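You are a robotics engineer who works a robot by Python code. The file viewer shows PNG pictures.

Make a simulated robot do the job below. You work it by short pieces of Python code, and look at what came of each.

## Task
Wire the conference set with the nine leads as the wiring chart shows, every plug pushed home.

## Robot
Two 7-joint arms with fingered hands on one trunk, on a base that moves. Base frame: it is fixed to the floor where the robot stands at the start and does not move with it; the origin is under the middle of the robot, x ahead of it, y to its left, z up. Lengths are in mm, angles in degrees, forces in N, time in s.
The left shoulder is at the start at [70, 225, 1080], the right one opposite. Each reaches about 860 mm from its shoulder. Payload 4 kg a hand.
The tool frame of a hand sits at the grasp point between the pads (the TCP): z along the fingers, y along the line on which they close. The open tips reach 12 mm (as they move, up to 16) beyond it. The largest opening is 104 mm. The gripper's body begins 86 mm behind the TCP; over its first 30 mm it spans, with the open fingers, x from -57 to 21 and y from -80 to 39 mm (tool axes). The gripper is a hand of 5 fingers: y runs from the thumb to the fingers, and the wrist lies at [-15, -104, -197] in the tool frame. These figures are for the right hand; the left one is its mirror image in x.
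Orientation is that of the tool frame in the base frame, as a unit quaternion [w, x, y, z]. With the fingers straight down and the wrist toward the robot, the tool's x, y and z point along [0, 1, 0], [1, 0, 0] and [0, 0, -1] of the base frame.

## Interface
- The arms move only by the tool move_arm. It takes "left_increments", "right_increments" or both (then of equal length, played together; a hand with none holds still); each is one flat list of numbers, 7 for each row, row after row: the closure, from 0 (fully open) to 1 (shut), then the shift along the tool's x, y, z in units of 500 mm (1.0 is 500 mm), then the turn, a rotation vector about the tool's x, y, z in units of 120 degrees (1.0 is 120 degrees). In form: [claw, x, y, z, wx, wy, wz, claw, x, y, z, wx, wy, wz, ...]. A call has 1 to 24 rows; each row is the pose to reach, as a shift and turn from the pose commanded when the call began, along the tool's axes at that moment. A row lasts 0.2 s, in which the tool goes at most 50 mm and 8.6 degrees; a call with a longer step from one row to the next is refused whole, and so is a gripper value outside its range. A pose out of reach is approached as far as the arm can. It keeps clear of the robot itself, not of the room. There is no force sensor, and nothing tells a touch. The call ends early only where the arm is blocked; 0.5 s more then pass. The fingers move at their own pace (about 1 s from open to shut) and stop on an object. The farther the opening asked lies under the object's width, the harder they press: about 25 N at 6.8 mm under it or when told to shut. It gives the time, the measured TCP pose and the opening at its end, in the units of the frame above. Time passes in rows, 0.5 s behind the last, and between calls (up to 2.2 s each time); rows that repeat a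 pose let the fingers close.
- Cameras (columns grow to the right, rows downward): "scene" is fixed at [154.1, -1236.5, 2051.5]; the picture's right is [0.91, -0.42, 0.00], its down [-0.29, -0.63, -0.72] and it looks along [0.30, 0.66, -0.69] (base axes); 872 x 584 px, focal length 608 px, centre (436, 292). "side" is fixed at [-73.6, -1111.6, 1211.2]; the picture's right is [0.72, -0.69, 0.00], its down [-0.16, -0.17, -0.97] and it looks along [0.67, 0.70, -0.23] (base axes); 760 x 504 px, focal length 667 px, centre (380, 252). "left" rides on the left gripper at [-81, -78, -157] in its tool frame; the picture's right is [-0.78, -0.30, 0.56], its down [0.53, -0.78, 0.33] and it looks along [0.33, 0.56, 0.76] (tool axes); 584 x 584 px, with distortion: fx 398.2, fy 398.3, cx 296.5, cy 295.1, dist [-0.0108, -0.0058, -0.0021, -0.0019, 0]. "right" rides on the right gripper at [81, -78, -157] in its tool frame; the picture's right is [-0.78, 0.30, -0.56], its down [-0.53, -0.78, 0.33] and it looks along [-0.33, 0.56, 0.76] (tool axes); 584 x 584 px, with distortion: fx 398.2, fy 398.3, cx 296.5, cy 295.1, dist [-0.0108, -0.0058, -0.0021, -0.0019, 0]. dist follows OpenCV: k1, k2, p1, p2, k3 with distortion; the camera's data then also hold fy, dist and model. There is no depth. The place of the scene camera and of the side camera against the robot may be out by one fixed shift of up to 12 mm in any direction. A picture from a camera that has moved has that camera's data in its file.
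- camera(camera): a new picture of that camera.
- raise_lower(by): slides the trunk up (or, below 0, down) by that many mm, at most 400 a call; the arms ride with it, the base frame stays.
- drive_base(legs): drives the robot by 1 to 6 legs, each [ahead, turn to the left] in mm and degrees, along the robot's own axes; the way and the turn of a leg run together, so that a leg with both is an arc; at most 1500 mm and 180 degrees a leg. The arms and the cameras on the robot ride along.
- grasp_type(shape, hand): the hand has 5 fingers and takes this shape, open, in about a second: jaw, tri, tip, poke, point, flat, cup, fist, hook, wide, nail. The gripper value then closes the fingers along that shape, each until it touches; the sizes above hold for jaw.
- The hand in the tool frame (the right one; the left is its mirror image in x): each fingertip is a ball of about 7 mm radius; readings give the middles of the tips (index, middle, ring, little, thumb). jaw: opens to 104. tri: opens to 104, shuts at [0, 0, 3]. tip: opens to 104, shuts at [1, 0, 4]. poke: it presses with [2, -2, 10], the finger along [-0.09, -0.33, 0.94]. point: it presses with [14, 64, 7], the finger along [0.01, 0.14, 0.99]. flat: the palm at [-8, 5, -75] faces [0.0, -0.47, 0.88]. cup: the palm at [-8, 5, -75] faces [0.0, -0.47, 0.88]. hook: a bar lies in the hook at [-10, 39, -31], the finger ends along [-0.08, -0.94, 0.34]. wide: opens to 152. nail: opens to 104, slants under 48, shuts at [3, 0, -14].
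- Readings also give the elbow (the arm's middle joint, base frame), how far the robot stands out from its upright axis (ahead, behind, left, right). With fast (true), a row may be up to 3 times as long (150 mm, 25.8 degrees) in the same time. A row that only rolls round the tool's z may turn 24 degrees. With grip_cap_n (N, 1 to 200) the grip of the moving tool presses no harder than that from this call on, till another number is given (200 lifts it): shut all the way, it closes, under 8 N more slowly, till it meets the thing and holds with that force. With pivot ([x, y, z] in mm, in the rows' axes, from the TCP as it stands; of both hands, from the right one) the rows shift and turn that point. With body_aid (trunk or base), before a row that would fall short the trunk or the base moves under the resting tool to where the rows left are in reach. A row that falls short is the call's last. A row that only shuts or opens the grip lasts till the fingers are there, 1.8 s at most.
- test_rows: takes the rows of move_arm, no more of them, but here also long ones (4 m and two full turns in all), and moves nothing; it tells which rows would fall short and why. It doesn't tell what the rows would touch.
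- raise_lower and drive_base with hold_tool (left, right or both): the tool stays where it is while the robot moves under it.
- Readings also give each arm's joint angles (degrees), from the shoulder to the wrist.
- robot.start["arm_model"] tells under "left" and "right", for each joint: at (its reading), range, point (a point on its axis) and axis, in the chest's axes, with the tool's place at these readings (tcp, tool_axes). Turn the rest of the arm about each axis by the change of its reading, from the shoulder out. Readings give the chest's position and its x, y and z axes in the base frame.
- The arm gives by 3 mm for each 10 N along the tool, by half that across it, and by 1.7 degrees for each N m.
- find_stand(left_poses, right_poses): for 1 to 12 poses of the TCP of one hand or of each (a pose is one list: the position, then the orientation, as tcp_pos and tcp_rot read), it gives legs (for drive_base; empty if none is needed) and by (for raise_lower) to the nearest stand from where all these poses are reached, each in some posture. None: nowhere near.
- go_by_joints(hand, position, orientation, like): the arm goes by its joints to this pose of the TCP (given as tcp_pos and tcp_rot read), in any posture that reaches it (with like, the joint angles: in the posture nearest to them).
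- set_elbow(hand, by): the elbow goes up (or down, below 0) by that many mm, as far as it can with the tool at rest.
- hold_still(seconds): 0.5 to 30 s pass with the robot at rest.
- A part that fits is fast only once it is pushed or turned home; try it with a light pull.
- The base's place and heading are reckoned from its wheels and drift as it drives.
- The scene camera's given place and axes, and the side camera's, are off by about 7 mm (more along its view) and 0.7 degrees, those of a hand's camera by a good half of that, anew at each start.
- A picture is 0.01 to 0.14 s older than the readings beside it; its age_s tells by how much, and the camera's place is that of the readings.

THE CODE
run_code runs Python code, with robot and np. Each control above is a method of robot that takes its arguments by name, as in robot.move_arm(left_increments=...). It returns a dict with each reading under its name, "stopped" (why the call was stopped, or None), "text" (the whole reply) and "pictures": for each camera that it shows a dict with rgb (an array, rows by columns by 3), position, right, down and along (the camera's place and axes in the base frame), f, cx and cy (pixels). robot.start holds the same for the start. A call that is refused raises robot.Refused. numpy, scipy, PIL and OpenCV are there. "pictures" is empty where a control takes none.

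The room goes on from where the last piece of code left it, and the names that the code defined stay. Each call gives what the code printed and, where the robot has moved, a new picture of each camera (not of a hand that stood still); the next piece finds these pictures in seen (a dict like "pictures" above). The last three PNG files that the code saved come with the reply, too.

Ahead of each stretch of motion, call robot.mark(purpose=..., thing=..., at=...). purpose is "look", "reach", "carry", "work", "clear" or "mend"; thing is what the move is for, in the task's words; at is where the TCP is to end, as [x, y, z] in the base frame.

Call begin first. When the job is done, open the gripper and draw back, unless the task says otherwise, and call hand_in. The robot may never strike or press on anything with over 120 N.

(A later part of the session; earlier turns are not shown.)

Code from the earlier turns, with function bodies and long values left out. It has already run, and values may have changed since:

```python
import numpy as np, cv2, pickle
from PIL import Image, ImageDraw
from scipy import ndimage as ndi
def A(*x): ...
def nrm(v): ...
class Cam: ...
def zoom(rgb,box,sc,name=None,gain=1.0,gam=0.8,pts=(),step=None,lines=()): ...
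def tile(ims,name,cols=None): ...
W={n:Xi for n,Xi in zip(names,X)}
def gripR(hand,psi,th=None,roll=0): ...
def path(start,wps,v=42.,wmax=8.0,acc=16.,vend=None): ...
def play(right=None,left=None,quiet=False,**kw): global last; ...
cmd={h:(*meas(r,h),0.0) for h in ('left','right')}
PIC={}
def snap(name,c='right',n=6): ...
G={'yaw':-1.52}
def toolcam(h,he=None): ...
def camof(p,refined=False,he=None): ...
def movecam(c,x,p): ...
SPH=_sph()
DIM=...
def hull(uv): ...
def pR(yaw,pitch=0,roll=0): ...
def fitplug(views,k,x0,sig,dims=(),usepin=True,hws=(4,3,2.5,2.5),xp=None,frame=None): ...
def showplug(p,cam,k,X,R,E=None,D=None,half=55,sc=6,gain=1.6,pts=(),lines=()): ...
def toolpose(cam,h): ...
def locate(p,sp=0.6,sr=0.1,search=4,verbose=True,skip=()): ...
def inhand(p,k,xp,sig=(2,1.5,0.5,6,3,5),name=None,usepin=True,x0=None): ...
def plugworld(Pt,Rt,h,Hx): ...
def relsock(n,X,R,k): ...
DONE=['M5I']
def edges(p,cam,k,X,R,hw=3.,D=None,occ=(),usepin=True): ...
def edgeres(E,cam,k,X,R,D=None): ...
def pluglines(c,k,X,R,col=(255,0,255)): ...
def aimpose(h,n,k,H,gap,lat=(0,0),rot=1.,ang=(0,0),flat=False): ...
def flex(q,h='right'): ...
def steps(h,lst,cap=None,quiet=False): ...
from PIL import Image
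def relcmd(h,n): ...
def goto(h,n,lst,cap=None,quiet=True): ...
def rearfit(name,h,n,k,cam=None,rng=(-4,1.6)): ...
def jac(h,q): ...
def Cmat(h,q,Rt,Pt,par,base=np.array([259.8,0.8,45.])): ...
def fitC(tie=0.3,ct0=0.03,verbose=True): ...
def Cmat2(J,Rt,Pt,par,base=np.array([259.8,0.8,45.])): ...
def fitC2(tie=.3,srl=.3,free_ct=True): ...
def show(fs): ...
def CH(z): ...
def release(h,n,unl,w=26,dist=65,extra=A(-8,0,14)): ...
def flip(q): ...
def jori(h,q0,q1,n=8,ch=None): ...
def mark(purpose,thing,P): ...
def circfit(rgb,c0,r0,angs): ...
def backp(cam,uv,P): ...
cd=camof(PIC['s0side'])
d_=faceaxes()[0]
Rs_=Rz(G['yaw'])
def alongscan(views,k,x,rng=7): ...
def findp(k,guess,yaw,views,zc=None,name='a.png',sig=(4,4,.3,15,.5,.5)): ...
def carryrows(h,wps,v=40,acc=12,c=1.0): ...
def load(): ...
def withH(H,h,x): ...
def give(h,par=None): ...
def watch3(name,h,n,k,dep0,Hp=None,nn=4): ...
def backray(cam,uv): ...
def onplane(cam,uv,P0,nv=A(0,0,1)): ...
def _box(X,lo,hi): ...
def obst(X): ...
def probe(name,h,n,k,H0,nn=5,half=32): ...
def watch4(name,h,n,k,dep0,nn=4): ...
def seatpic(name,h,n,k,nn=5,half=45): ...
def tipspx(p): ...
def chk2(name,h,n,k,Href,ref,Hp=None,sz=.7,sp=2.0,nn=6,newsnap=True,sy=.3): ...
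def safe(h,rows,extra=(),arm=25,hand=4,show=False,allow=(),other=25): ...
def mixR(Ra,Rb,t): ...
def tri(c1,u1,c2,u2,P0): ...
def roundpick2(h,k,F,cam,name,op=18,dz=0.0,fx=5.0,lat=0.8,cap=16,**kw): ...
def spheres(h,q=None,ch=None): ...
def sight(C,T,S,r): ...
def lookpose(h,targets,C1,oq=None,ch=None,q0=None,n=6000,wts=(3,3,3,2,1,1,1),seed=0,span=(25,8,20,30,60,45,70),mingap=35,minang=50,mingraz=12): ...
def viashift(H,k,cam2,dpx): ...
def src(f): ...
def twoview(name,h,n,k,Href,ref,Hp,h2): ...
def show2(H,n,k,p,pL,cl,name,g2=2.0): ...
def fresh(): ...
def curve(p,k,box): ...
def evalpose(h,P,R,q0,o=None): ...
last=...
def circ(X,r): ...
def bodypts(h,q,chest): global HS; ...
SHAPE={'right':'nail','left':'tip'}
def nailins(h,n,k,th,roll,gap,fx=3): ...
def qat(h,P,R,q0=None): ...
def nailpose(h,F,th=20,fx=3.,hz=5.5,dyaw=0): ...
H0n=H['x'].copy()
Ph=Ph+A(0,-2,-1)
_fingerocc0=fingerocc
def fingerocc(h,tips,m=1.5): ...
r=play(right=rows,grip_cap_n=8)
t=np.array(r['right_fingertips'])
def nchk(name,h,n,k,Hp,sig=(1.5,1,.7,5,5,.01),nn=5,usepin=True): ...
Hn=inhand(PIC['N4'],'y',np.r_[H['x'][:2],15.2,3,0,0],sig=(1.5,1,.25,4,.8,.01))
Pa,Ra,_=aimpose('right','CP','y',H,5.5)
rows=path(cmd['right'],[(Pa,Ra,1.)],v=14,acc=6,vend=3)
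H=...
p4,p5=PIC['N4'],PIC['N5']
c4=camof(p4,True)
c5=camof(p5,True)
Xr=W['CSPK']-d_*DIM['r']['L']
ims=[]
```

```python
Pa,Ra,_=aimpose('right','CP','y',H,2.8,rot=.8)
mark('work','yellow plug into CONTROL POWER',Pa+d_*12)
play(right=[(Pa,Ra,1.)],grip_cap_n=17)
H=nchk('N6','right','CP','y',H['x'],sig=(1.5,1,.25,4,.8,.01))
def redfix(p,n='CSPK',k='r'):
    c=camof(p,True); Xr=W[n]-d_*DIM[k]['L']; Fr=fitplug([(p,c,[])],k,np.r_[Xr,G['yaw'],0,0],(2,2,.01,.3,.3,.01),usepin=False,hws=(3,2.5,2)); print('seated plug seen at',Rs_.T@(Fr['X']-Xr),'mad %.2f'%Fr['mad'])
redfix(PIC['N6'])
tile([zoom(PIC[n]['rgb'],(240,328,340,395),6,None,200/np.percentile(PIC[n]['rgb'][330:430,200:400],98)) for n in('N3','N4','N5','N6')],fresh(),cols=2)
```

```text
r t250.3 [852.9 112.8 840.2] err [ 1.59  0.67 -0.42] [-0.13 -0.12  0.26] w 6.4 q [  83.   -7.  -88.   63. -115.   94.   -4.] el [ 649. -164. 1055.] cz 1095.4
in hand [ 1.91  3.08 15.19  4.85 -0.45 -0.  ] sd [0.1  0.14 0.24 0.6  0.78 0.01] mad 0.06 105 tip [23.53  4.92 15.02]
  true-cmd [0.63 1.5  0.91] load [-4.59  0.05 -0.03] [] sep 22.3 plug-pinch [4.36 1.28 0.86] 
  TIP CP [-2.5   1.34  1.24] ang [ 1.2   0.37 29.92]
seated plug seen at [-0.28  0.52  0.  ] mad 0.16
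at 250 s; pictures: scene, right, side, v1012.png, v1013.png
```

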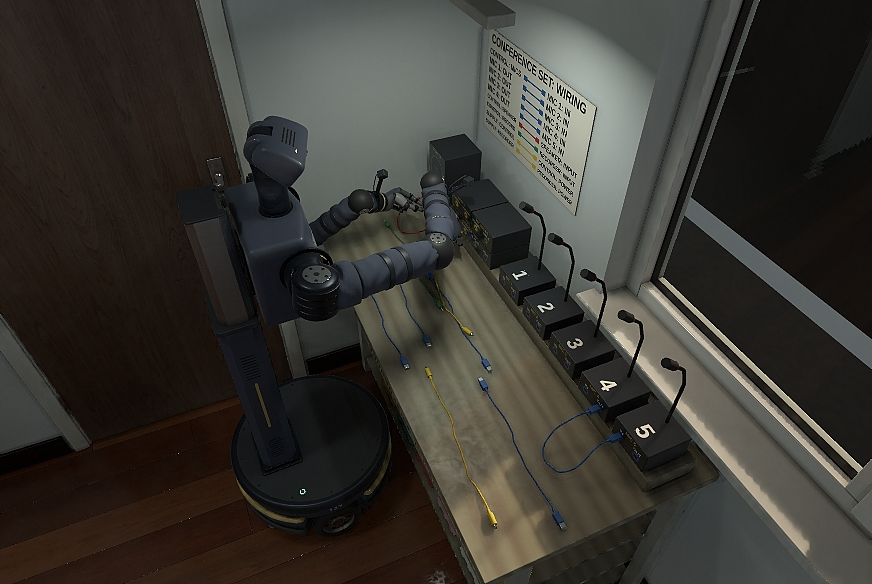

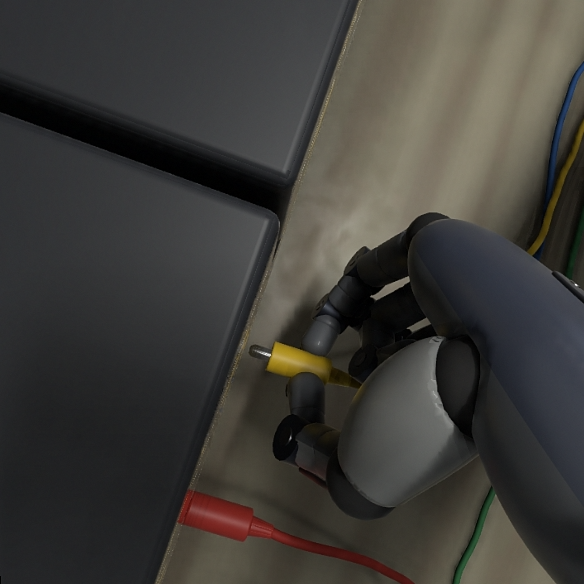

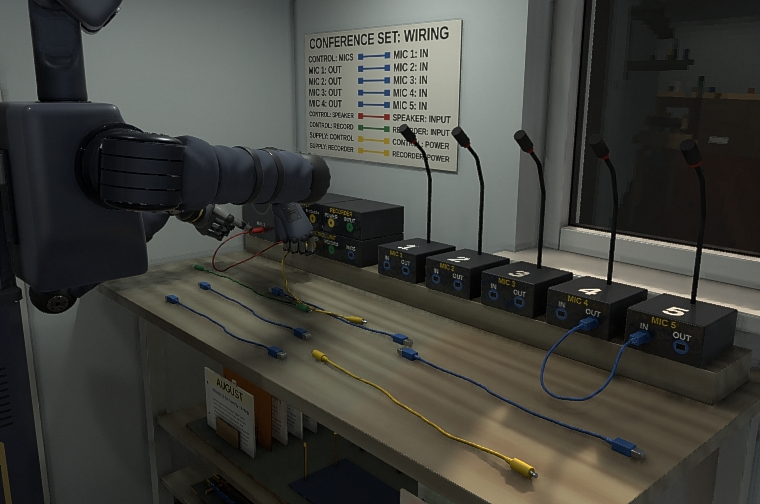

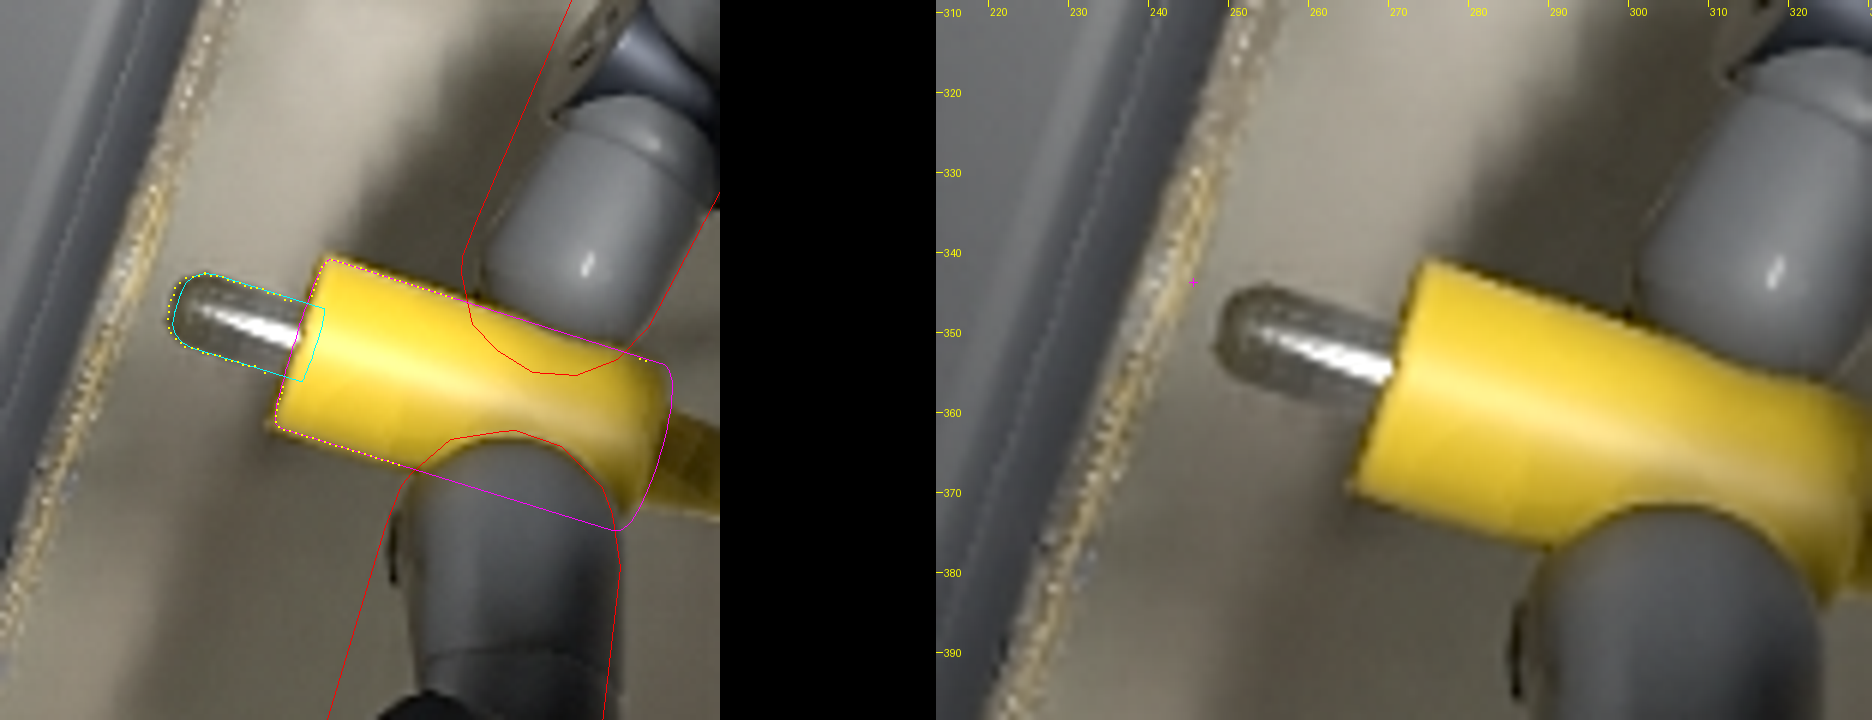

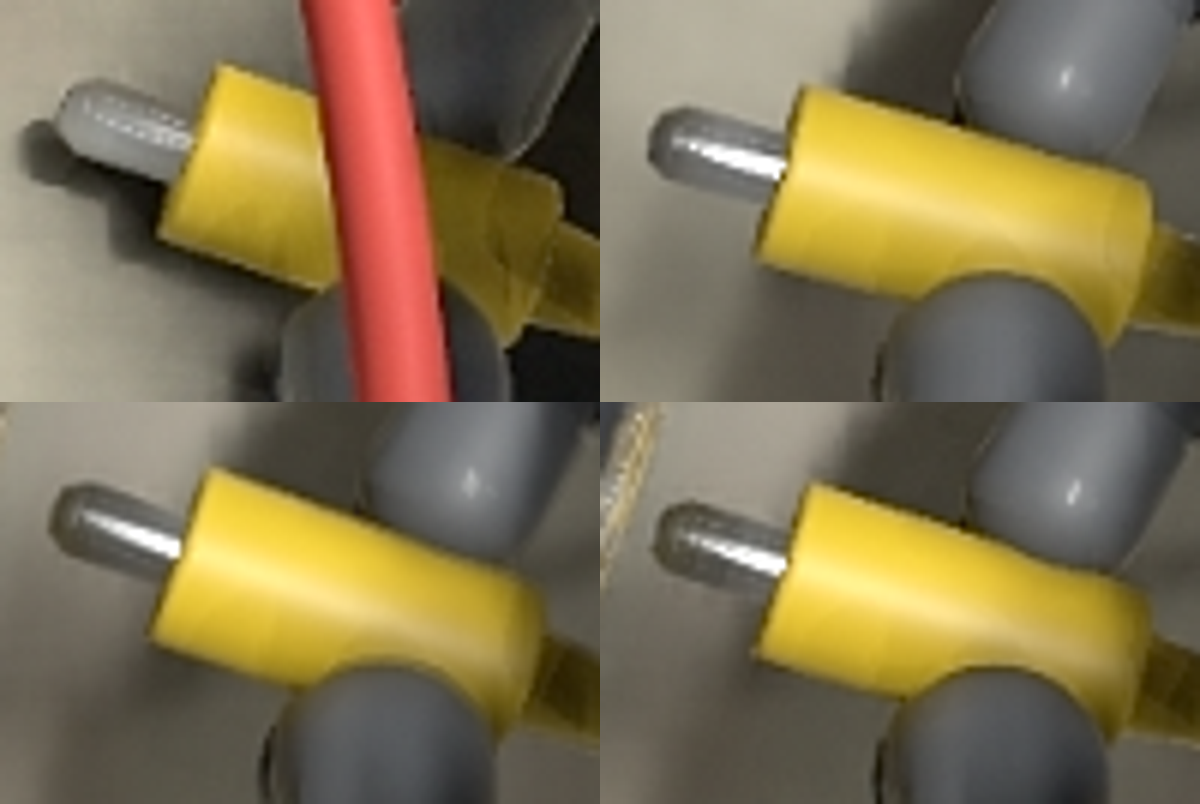

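```python
tc=toolcam('right'); G0=gripR('right',0)
def strip(p,x,k='y',s=12):
    """the plug's picture, resampled on the plane through its axis that faces the camera (hand frame)"""
    tc=toolcam(p['h']); G0=gripR(p['h'],0); X=G0.T@x[:3]; ax=G0.T@pR(*x[3:6])[:,0]; n=nrm(np.cross(ax,tc.C-X)); n*=np.sign(-n[1])
    a=np.arange(-32 if k!='g' else -32,30,1/s); b=np.arange(-20,22,1/s); Q=X+(-a[None,:,None])*ax+b[:,None,None]*n; uv=tc.proj(Q.reshape(-1,3))
    im=np.stack([ndi.map_coordinates(p['rgb'][...,i].astype(float),uv[:,::-1].T,order=3).reshape(Q.shape[:2]) for i in range(3)],-1); return im,a,b
XS={'N3':H0n,'N4':A(2.04,3.04,15.16,6.75,-.24,0),'N5':A(2.54,2.59,15.19,2.71,-.27,0),'N6':H['x']}
ims=[]
for n,x in XS.items():
    im,a,b=strip(PIC[n],x); g=230/np.percentile(im,99); I=Image.fromarray(np.clip(255*(np.clip(im*g,0,255)/255)**.6,0,255).astype(np.uint8)); dr=ImageDraw.Draw(I)
    for v in (-21.7,-12.8,12.8): dr.line([((v+32)*12,0),((v+32)*12,130)],fill=(255,0,0)); dr.line([((v+32)*12,370),((v+32)*12,504)],fill=(255,0,0))
    for v in (-6.08,6.08): dr.line([(0,(v+20)*12),(100,(v+20)*12)],fill=(255,0,0)); dr.line([(640,(v+20)*12),(744,(v+20)*12)],fill=(255,0,0))
    ims.append(I)
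    Y=im.sum(2); C=(im[...,0]+im[...,1])/2-im[...,2]
    def edge(prof,ax_,lo,hi,sgn):
        g_=sgn*np.gradient(ndi.gaussian_filter1d(prof,2)); m=(ax_>lo)&(ax_<hi); i=np.argmax(np.where(m,g_,-1e9)); return round(float(ax_[i]),2)
    row=lambda I_,b0,b1:I_[(b>b0)&(b<b1)].mean(0); col=lambda I_,a0,a1:I_[:,(a>a0)&(a<a1)].mean(1)
    print(n,'tip',edge(row(Y,-.7,.7),a,-24,-20.5,-1),'front',[edge(row(Y,u-.4,u+.4),a,-14,-11,1) for u in(-5,-3.6,3.6,5)],'rear',[edge(row(Y,u-.4,u+.4),a,10.5,16,-1) for u in(-5,-4,-2,0,2)],'sides',edge(col(Y,-11,-7),b,-8,-4.5,1),edge(col(Y,-11,-7),b,4.5,8,-1),'pin',edge(col(Y,-18.5,-14.5),b,-4,-1.8,-1),edge(col(Y,-18.5,-14.5),b,1.8,4,1))
tile(ims,fresh(),cols=2)
```

```text
N3 tip -22.5 front [-12.67, -12.67, -13.25, -13.17] rear [13.58, 13.67, 13.0, 14.0, 14.0] sides -6.33 6.5 pin -2.67 3.5
N4 tip -22.42 front [-12.75, -12.67, -12.75, -12.75] rear [13.17, 13.33, 13.58, 13.58, 13.75] sides -6.25 6.42 pin -2.58 2.67
N5 tip -22.33 front [-12.83, -12.75, -12.83, -12.83] rear [10.58, 10.67, 13.42, 13.58, 13.58] sides -6.33 6.25 pin -2.58 2.67
N6 tip -22.25 front [-12.83, -12.75, -12.83, -12.92] rear [11.0, 11.83, 13.42, 13.5, 13.67] sides -6.25 6.25 pin -2.58 2.58
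at 250 s; pictures: v1014.png
```

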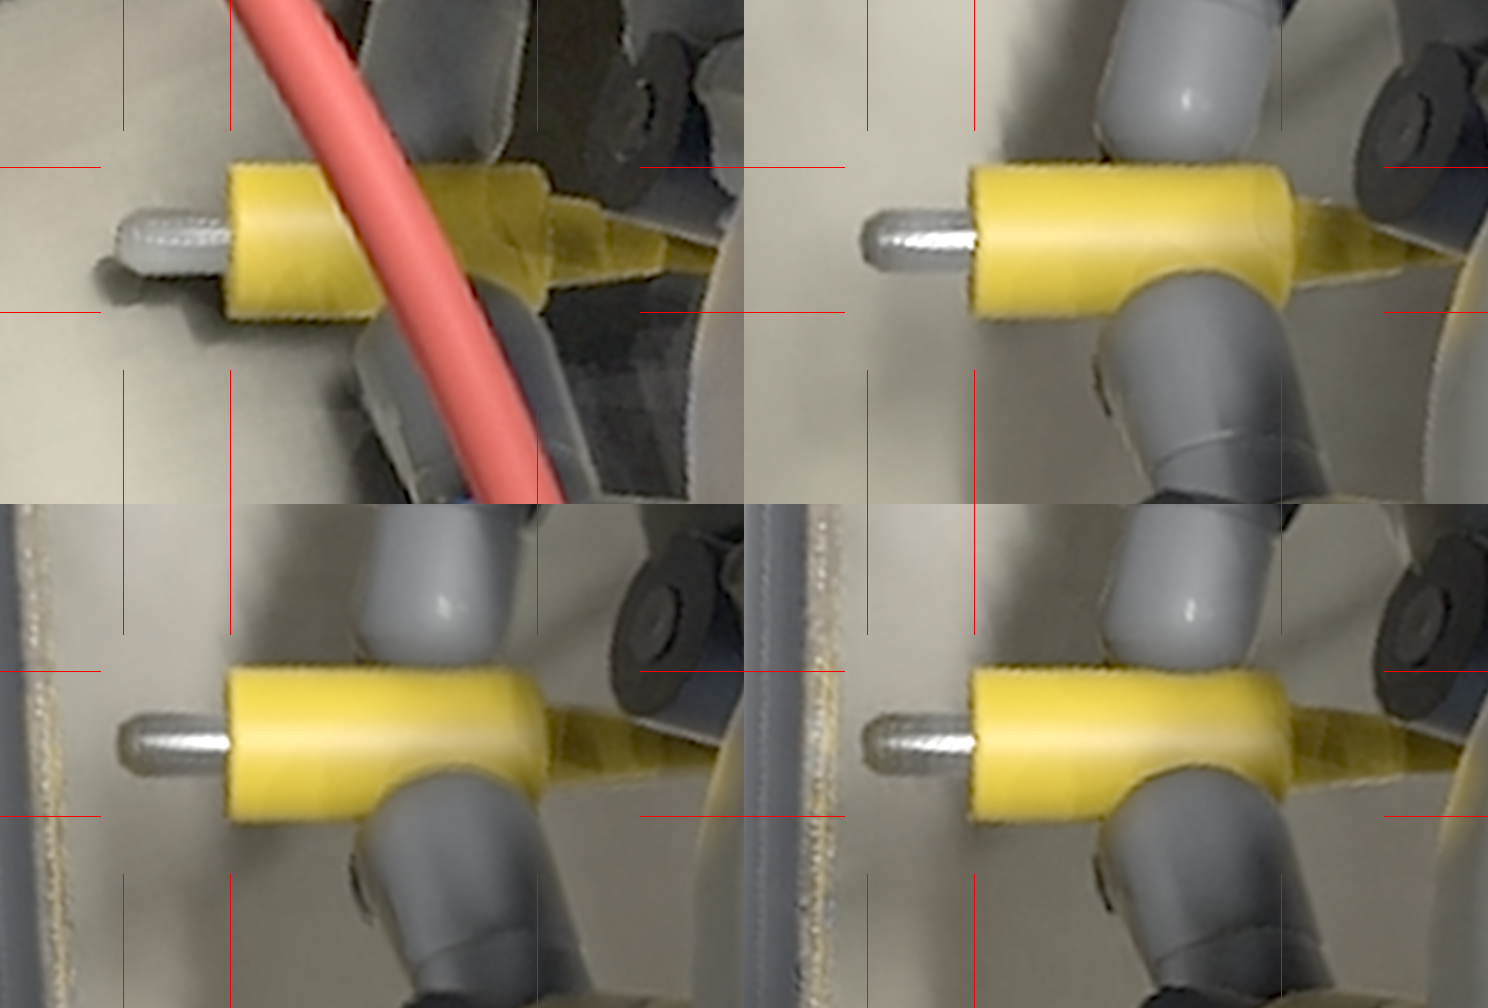

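```python
cA=relcmd('right','CP'); print(cA,give('right')[:2])
steps('right',[(1.2,-1.1,-.7),(5.3,-1.1,-.7)],quiet=True)
H6=H; H=nchk('N7','right','CP','y',H['x'],sig=(1.5,1,.25,4,.8,.01),usepin=False); redfix(PIC['N7'])
```

```text
[-26.88   4.41 -14.46] (array([-1.  ,  0.36, -0.02]), np.float64(0.2802916644659322))
in hand [ 0.95  2.99 15.22  4.44 -0.52 -0.  ] sd [0.13 0.2  0.24 1.14 0.79 0.01] mad 0.06 54 tip [22.59  4.67 15.02]
  true-cmd [-0.95 -0.09  0.24] load [-2.87 -1.1   0.54] [] sep 22.3 plug-pinch [3.4  1.19 0.89] 
  TIP CP [ 0.27 -1.53 -0.25] ang [ 0.85  0.05 29.95]
seated plug seen at [ 0.29 -1.2   0.  ] mad 0.05
at 251 s; pictures: scene, right, side, v1015.png
```

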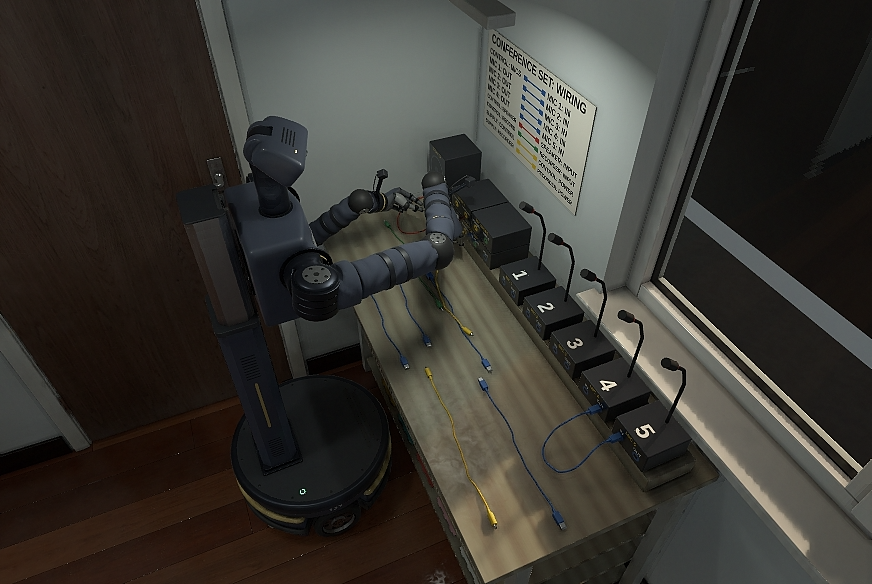

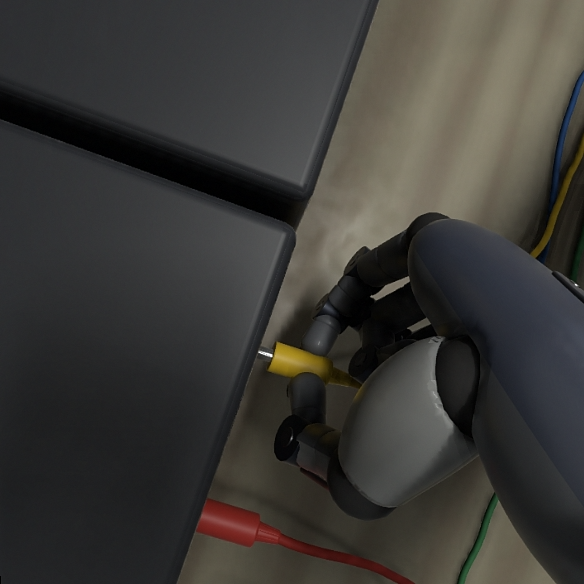

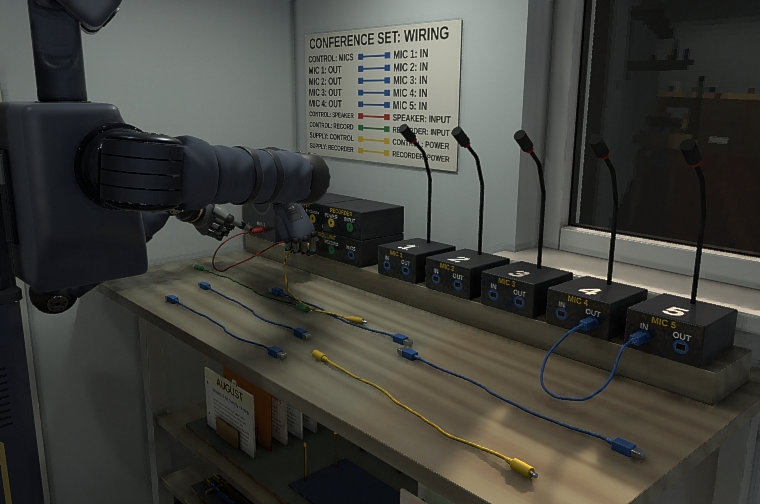

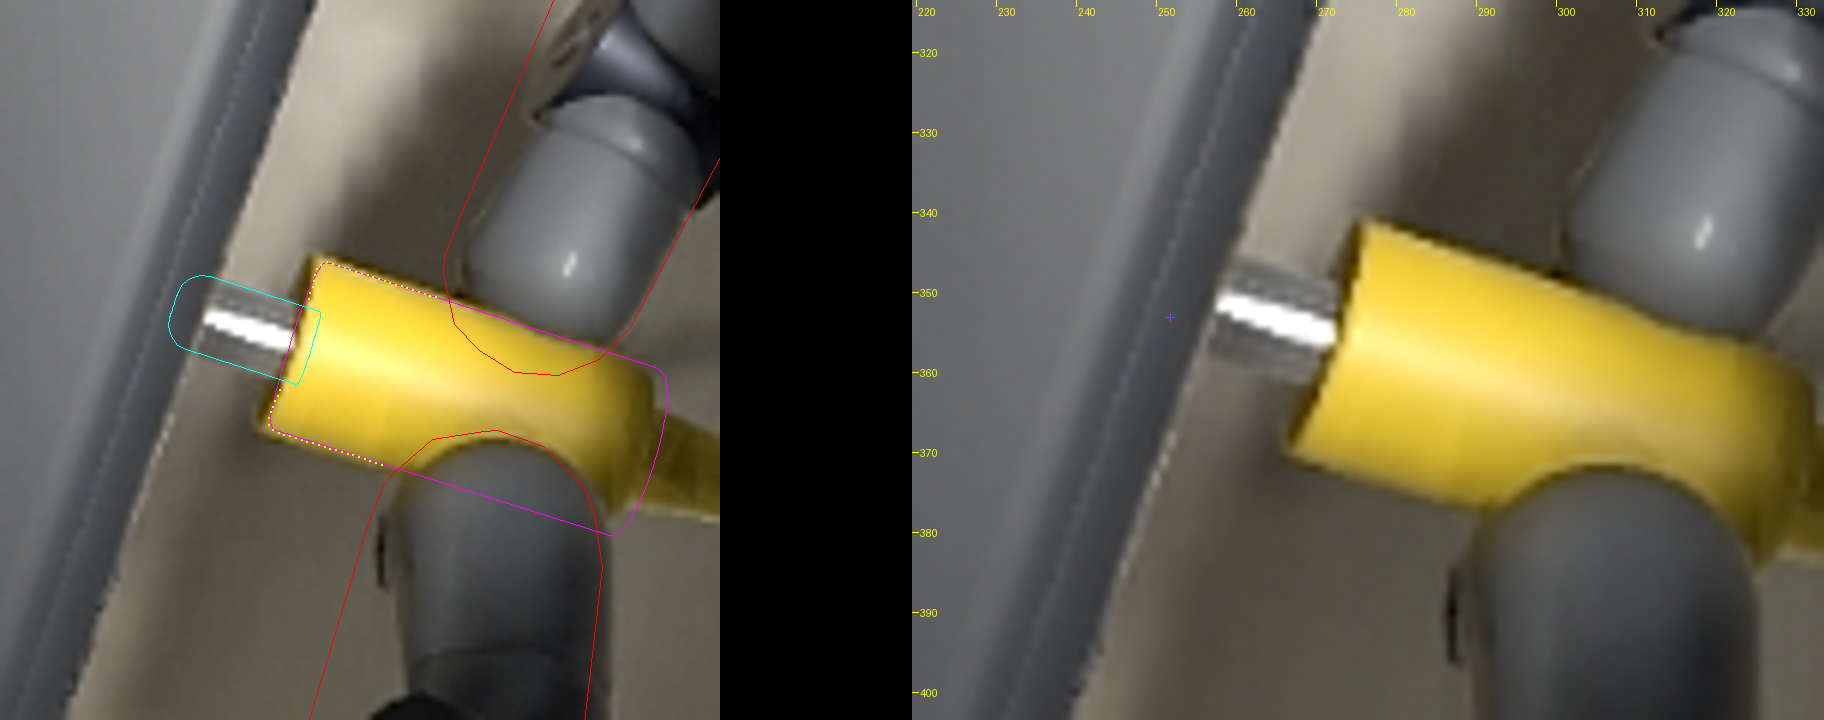

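```python
def sag(p,x,k='y',show=False):
    """angle by which the plug's front face is turned to the camera, from the curve of the front edge"""
    im,a,b=strip(p,x,k); Y=im[...,0]+im[...,1] if k=='y' else im[...,1]*2-im[...,0]; L=DIM[k]['L']; out=[]
    for u in np.arange(-5.4,5.41,.3):
        if abs(u)<(DIM[k]['pw']+.5): continue
        pr=ndi.gaussian_filter1d(Y[(b>u-.2)&(b<u+.2)].mean(0),1.5); m=(a>-L-1.6)&(a<-L+2.2); g=np.gradient(pr)*m; i=np.argmax(g); w=np.clip(g[i-5:i+6]-.4*g[i],0,None); out.append((u,(a[i-5:i+6]*w).sum()/w.sum()))
    o=np.array(out); M=np.c_[np.ones(len(o)),o[:,0],np.sqrt(6.15**2-o[:,0]**2)]; s=np.linalg.lstsq(M,o[:,1],rcond=None)[0]
    tc=toolcam(p['h']); G0=gripR(p['h'],0); ax=pR(*x[3:6])[:,0]; v=nrm(G0@tc.C-(x[:3]+ax*L))
    if show: print(np.round(o[:,1],2))
    return round(float(np.degrees(np.arctan(s[2]))),1),round(float(np.degrees(np.arcsin(v@ax))),1),np.round(s[:2],3),round(float(np.std(M@s-o[:,1])),3)
XS['N7']=H['x']; ims=[]
for n,x in XS.items(): print(n,sag(PIC[n],x,show=True))
for n in('N4','N5','N6','N7'):
    im,a,b=strip(PIC[n],XS[n],s=24); im=im[11*24:29*24,6*24:48*24]; g=230/np.percentile(im,99); ims.append(Image.fromarray(np.clip(255*(np.clip(im*g,0,255)/255)**.7,0,255).astype(np.uint8)))
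tile(ims,fresh(),cols=2); print(last['right_fingertips'])
```

```text
[-12.67 -12.63 -12.61 -12.69 -12.72 -12.67 -12.62 -12.65 -13.25 -13.28 -13.23 -13.09 -13.15 -13.18 -13.11 -13.07]
N3 (-2.5, 3.0, array([-12.73,  -0.06]), 0.078)
[-12.71 -12.7  -12.73 -12.75 -12.7  -12.67 -12.69 -12.7  -12.7  -12.69 -12.71 -12.71 -12.68 -12.71 -12.74 -12.72]
N4 (0.8, 4.6, array([-12.77,  -0.  ]), 0.018)
[-12.78 -12.81 -12.77 -12.75 -12.77 -12.79 -12.77 -12.74 -12.78 -12.81 -12.79 -12.76 -12.78 -12.83 -12.82 -12.79]
N5 (0.6, 2.7, array([-12.83,  -0.  ]), 0.019)
[-12.8  -12.85 -12.83 -12.78 -12.74 -12.73 -12.75 -12.76 -12.83 -12.79 -12.78 -12.8  -12.88 -12.91 -12.88 -12.85]
N6 (2.2, 3.7, array([-12.97,  -0.01]), 0.031)
[-13.12 -13.07 -13.06 -13.   -12.92 -12.87 -12.78 -12.8  -12.74 -12.78 -12.88 -12.9  -12.96 -13.01 -13.03 -13.07]
N7 (8.6, 3.7, array([-13.58,   0.  ]), 0.032)
[[3.4, 9.3, -13.3], [-9.2, -2.2, -57.5], [-24.6, -2.8, -65.1], [-37.4, -5.9, -71.3], [2.3, -12.9, -15.2]]
at 251 s; pictures: none, as the robot has not moved
```

```python
ps=snap('N7s','side',10); pL=snap('N7L','left',4); cl=locate(pL,1.5,.15,skip=list(DONE))
u=cd.proj(W['CP']); u2=cl.proj(W['CP'])
tile([zoom(ps['rgb'],(u[0]-30,u[1]-22,u[0]+20,u[1]+22),16,None,2.6,pts=[tuple(u)]),zoom(pL['rgb'],(u2[0]-90,u2[1]-90,u2[0]+50,min(584,u2[1]+50)),5,None,2.6,pts=[tuple(u2)],lines=pluglines(cl,'y',H['Xw'],H['Rw']))],fresh())
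```

```text
located [ 0.06  0.78 -0.25 -0.    0.    0.01] {'SUPC': ([0.0, 0.0], 72)}
at 251 s; pictures: v1017.png
```

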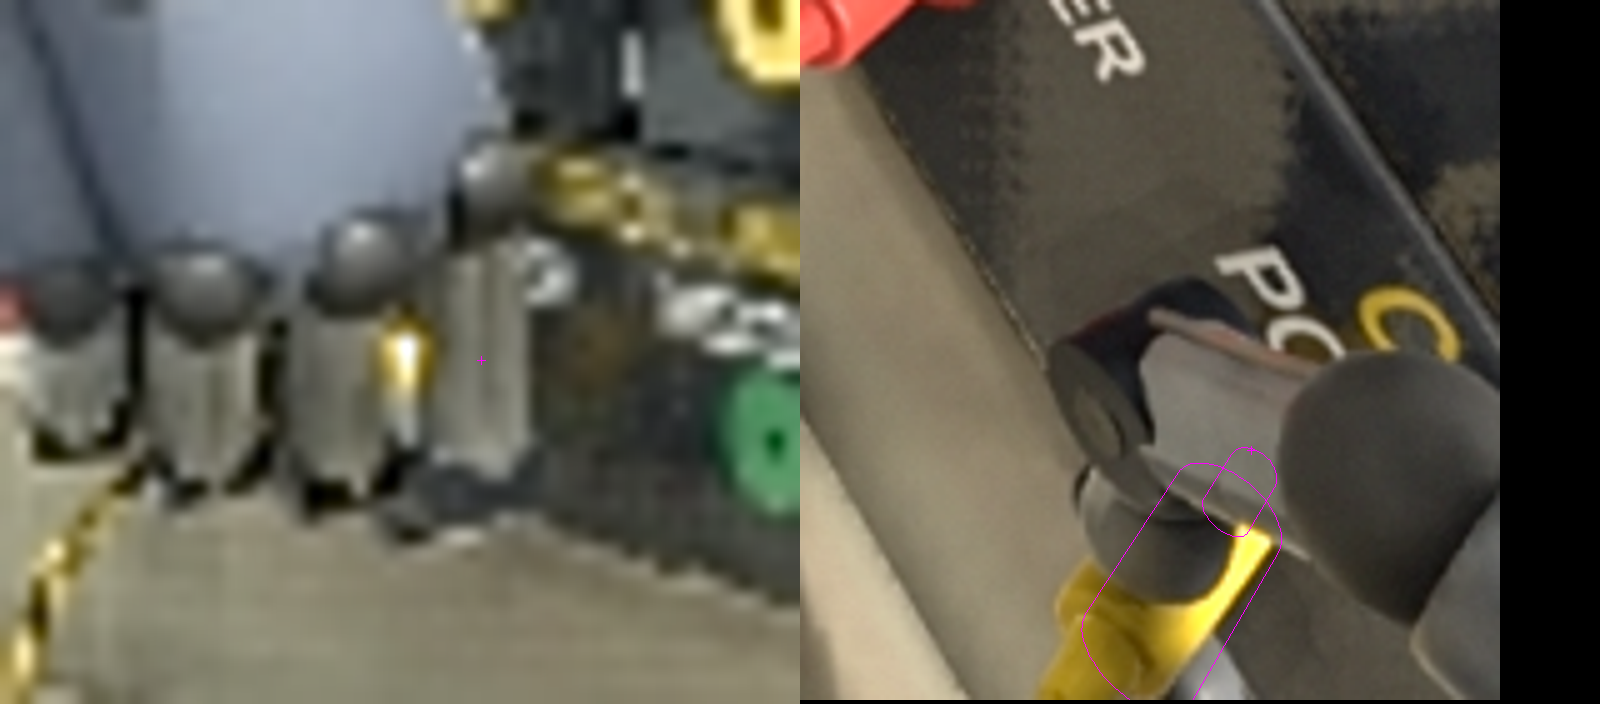

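```python
clr=locate(PIC['N3L'],1.5,.15,skip=list(DONE)); print(clr.C-cl.C)
print(np.abs(PIC['N3L']['rgb'][150:300,330:420].astype(float)-pL['rgb'][150:300,330:420]).mean())
def occ_other(h,Pt,Rt,cam,m=1.0):
    t=np.array(last[h+'_fingertips']); S=SPH/np.linalg.norm(SPH,axis=1).max(); sg=A(1 if h=='right' else -1,1,1); out=[]
    pr=lambda c,r:cam.proj(Pt+(c+S*(r+m))@Rt.T)
    ip=t[4]+A(0,-22,-4); mc=A(2,-42,-55)*sg
    for a,ra,b,rb in((t[4],7.8,ip,8),(ip,9,mc,9),(mc,14,A(3,-40,-85)*sg,20)): out.append(hull(np.r_[pr(a,ra),pr(b,rb)]))
    return out
def stereo(n,k,H,p,pL,cl,h='right',shift=A(0,0,0),g2=2.6):
    cam=H['cam']; x0=np.r_[H['Xw'],H['rel'][1][0]+G['yaw'],H['rel'][1][1],0]
    if np.any(shift): cam=Cam(cam.C+shift,cam.R,cam.f,cam.cx,cam.cy,cam.fy,cam.dist) if False else __import__('copy').copy(cam); cam.C=cam.C+shift
    oc=occ_other(h,H['Pt']+shift,H['Rt'],cl); best=None
    for dz,dp in((0,0),(-2.5,4),(-4,6)):
        x=x0+A(0,0,dz,0,dp,0); x[:3]+=shift
        Fx=fitplug([(p,cam,fingerocc(h,p['r'][h+'_fingertips'])),(pL,cl,oc)],k,x,(2,2,4,5,8,.01),usepin=False,hws=(3,2.5,2)); print('  ',relsock(n,Fx['X'],Fx['R'],k),'sd',Fx['sd'][:5],'mad %.2f'%Fx['mad'])
        if best is None or Fx['mad']<best['mad']: best=Fx
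    tile([showplug(p,cam,k,best['X'],best['R'],best['Es'][0],half=45,sc=7),zoom(pL['rgb'],(*(cl.proj(best['X'])-40),*(cl.proj(best['X'])+40)),8,None,g2,lines=pluglines(cl,k,best['X'],best['R'])+[(np.r_[o,o[:1]],(255,0,0)) for o in oc])],fresh()); return best
S7=stereo('CP','y',H,PIC['N7'],pL,clr,shift=Rs_@A(-.29,1.2,0))
```

```text
located [ 0.23  0.82 -0.27  0.03  0.01  0.02] {'SUPC': ([-0.01, -0.0], 72), 'CP': ([0.01, 0.01], 72)}
[ 0.37 -0.15 -0.13]
2.1769650119027975
   (array([-0.27, -0.48,  0.1 ]), array([ 0.  ,  3.83, -0.  ])) sd [0.12 0.09 0.15 0.61 1.05] mad 0.07
   (array([-0.34, -0.53,  0.33]), array([-0.09,  4.8 , -0.  ])) sd [0.12 0.1  0.18 0.64 1.23] mad 0.07
   (array([-0.46, -0.48,  0.51]), array([ 0.21,  5.84, -0.  ])) sd [0.13 0.14 0.26 0.94 1.73] mad 0.07
at 251 s; pictures: v1018.png
```

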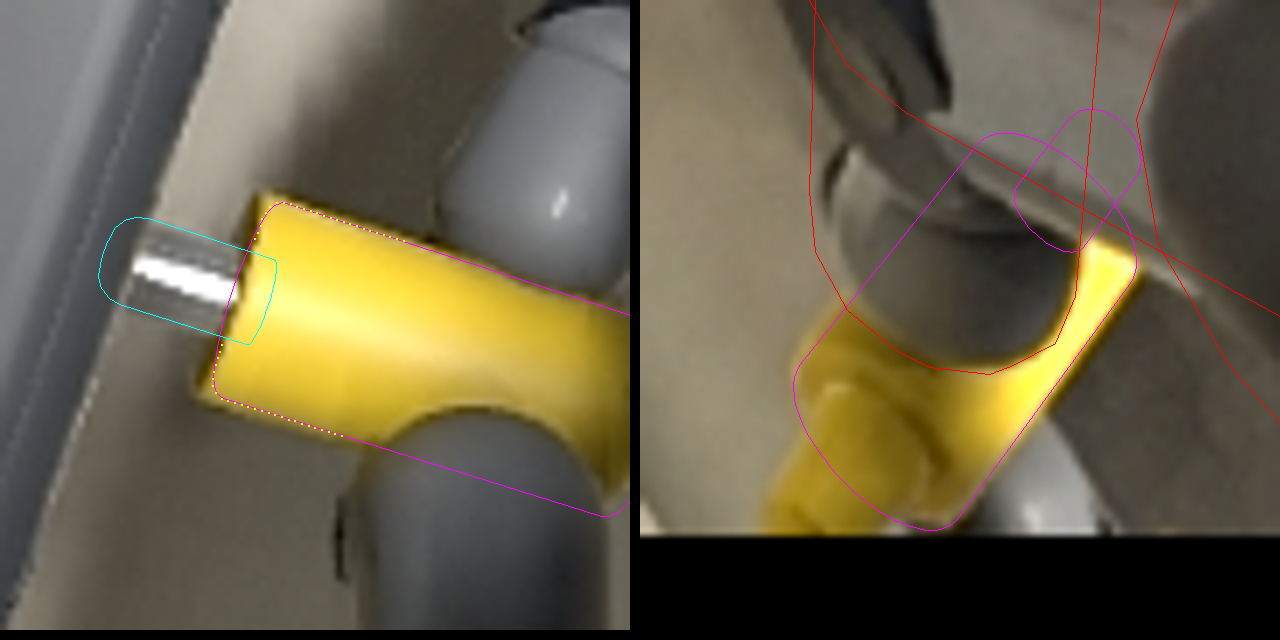

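```python
steps('right',[(0.3,0.4,2.0),(3.5,0.2,2.4),(7.5,-0.2,2.4)],quiet=True)
def look2(name,h,n,k,H,cl,ref=('CSPK','r')):
    o='left' if h=='right' else 'right'; p=snap(name,h,4); cam=locate(p,1.5,0.15,search=4,skip=list(DONE),verbose=False); pL=snap(name+'L',o,4)
    Xr=W[ref[0]]-d_*DIM[ref[1]]['L']; Fr=fitplug([(p,cam,[])],ref[1],np.r_[Xr,G['yaw'],0,0],(2,2,.01,.3,.3,.01),usepin=False,hws=(3,2.5,2)); print('seated plug seen at',Rs_.T@(Fr['X']-Xr),'mad %.2f'%Fr['mad'])
    cam=__import__('copy').copy(cam); cam.C=cam.C-(Fr['X']-Xr); Pt,Rt=toolpose(cam,h); print('true-cmd',Rs_.T@(Pt-cmd[h][0]),'load',load(),last[h+'_fingertips'][0],last[h+'_fingertips'][4])
    return p,cam,Pt,Rt,pL
p,cam,Pt,Rt,pL=look2('N8','right','CP','y',H,clr)
def twopics(p,cam,pL,cl,n,k,dep,g2=2.6):
    X=W[n]-d_*(DIM[k]['pl']+DIM[k]['L']-dep); c=cam.proj(X); c2=cl.proj(X); g=200/np.percentile(p['rgb'][330:430,200:400],98)
    tile([zoom(p['rgb'],(*(c-A(55,40)),*(c+A(55,40))),7,None,g,lines=pluglines(cam,k,X,Rs_)),zoom(pL['rgb'],(*(c2-A(50,45)),*(c2+A(50,35))),7,None,g2,lines=pluglines(cl,k,X,Rs_))],fresh())
twopics(p,cam,pL,clr,'CP','y',7)
```

```text
seated plug seen at [-0.02  0.54  0.  ] mad 0.12
true-cmd [-3.82  2.52  0.81] load [-2.3  -7.98  0.54] [2.2, 9.4, -14.1] [2.5, -12.2, -15.7]
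at 252 s; pictures: scene, right, side, v1019.png
```

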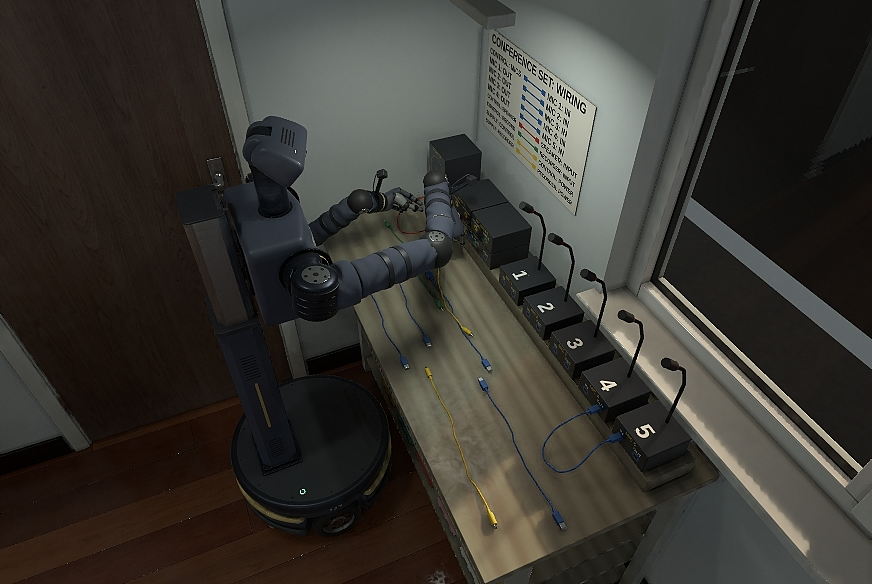

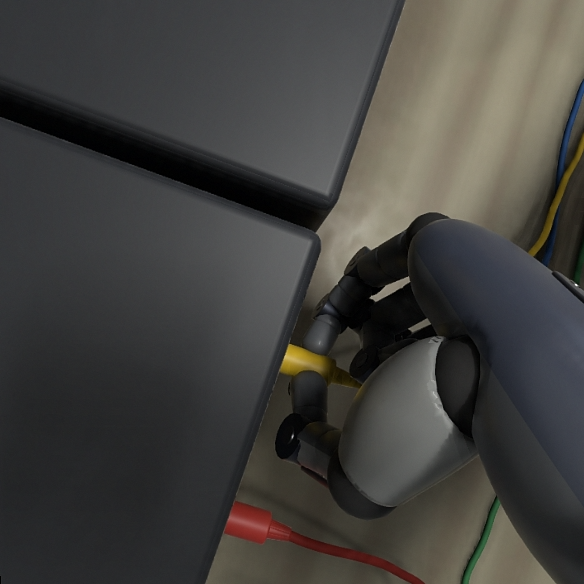

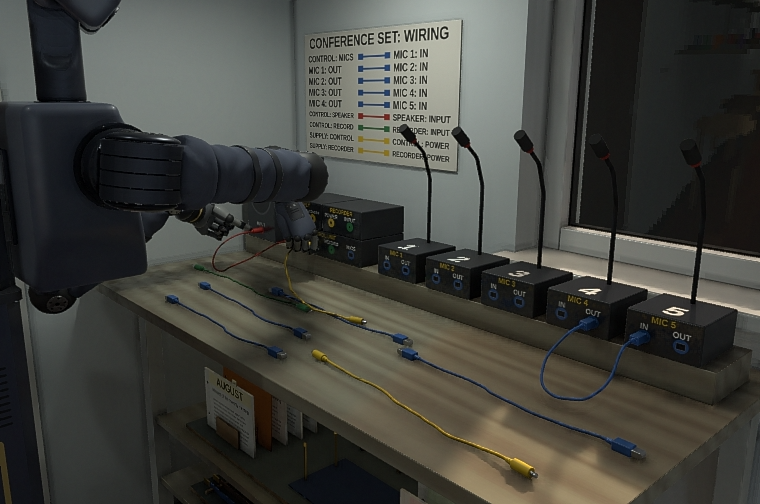

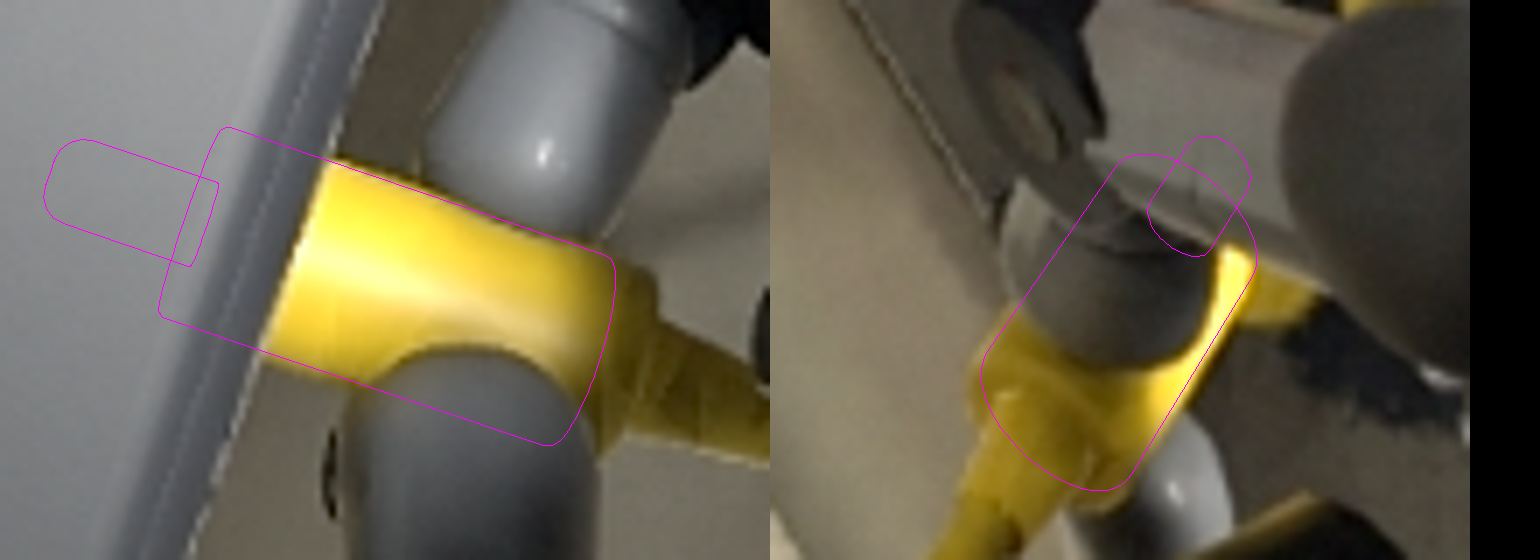

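```python
steps('right',[(3.2,-0.4,0),(6.4,-0.9,0)],cap=22,quiet=True)
p,cam,Pt,Rt,pL=look2('N9','right','CP','y',H,clr)
twopics(p,cam,pL,clr,'CP','y',8.9); print(relcmd('right','CP'))
```

```text
seated plug seen at [-0.93 -0.66  0.  ] mad 0.11
true-cmd [-5.26  3.08  1.21] load [-3.45 -7.4   1.11] [2.2, 9.4, -14.1] [0.8, -11.8, -15.5]
[ -7.68   2.21 -12.76]
at 253 s; pictures: scene, right, side, v1020.png
```

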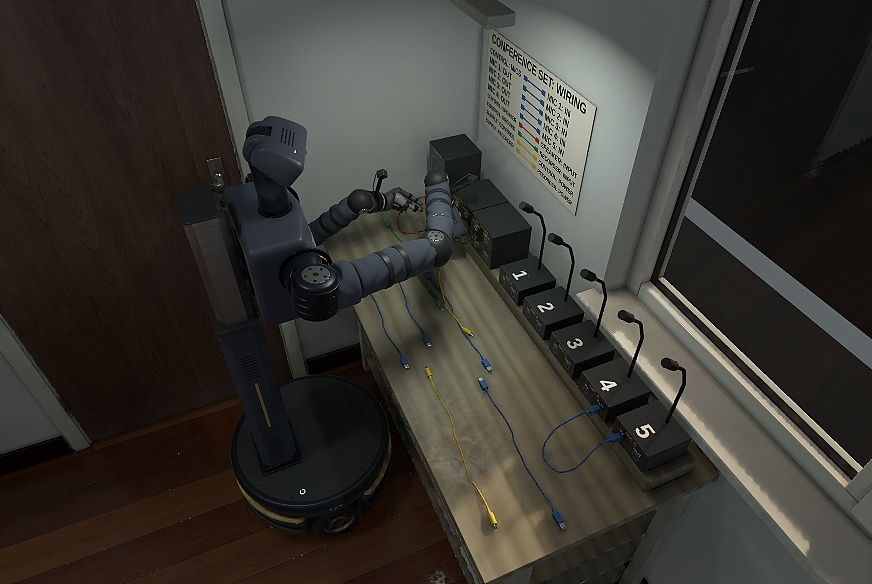

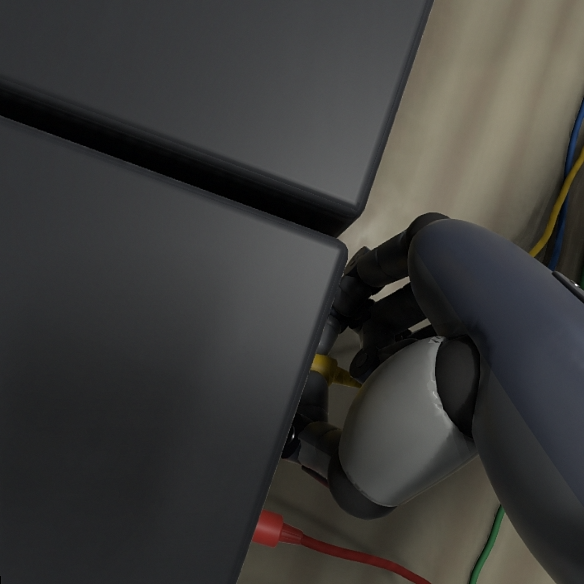

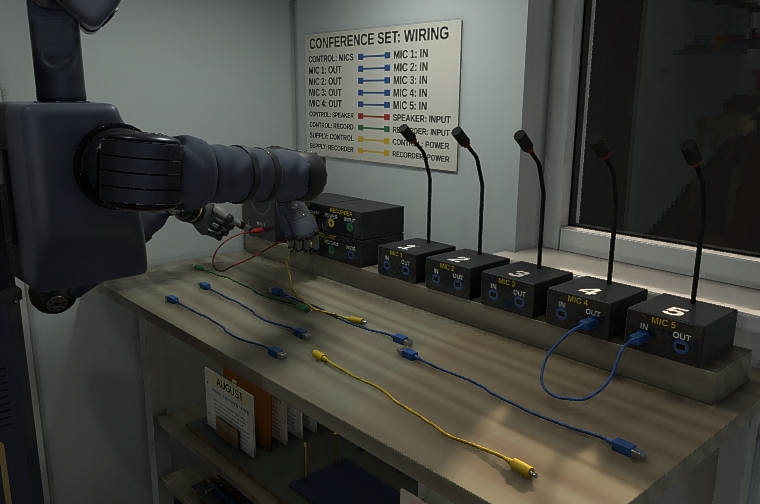

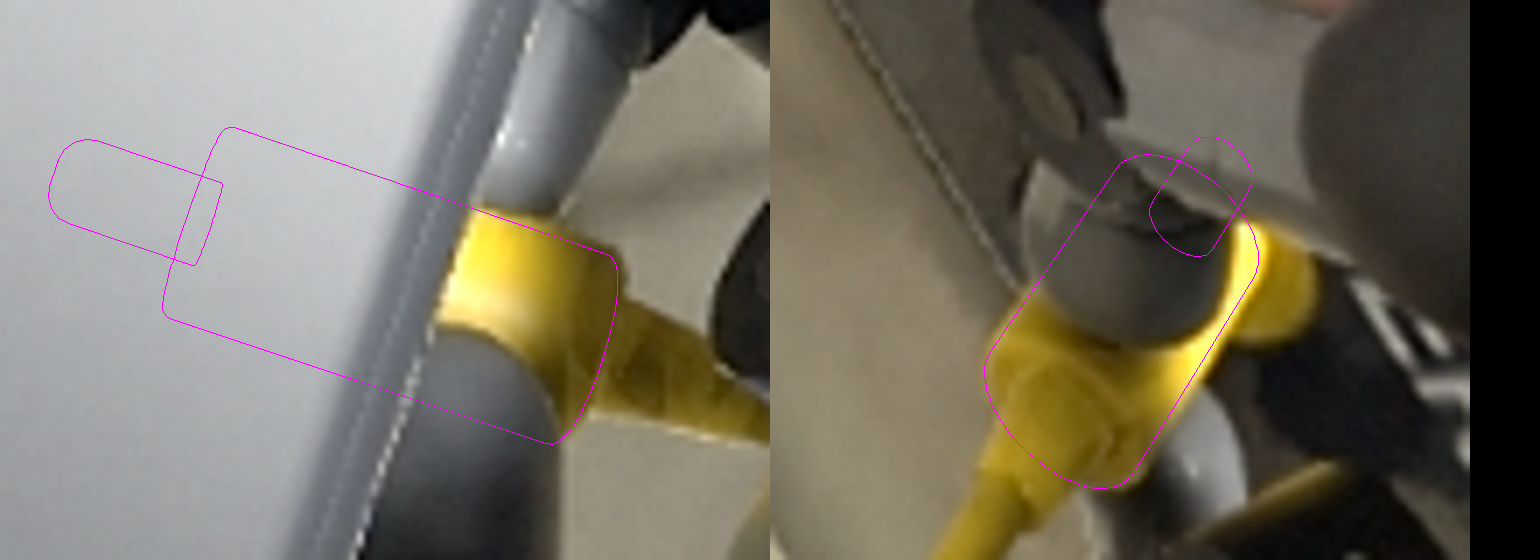

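```python
steps('right',[(2.6,-0.7,0)],quiet=True)
pL2=snap('N10L','left',5); print(load())
X=W['CP']-d_*DIM['y']['L']; c2=clr.proj(X); bx=(*(c2-A(35,30)),*(c2+A(35,35)))
import cv2
def shiftpx(a,b,box):
    f=lambda p:np.float32(p['rgb'][box[1]:box[3],box[0]:box[2]].astype(float).sum(2)); M=np.eye(2,3,dtype=np.float32)
    _,M=cv2.findTransformECC(f(a),f(b),M,cv2.MOTION_TRANSLATION,(3,100,1e-6),None,1); return M[:,2]
cr_=clr.proj(W['CP']-d_*31).astype(int); print('px per mm',clr.proj(X+d_)-clr.proj(X),'shift',shiftpx(pL,pL2,(cr_[0]-18,cr_[1]-12,cr_[0]+12,min(583,cr_[1]+14))),'ref',shiftpx(pL,pL2,(380,420,450,470)))
tile([zoom(q['rgb'],bx,10,None,2.6,lines=pluglines(clr,'y',X,Rs_)[:1]) for q in(pL,pL2)],fresh())
```

```text
[ -4.02 -11.99   1.68]
px per mm [ 0.72 -1.1 ] shift [ 0.12 -0.47] ref [-0.01 -0.13]
at 253 s; pictures: scene, side, v1021.png
```

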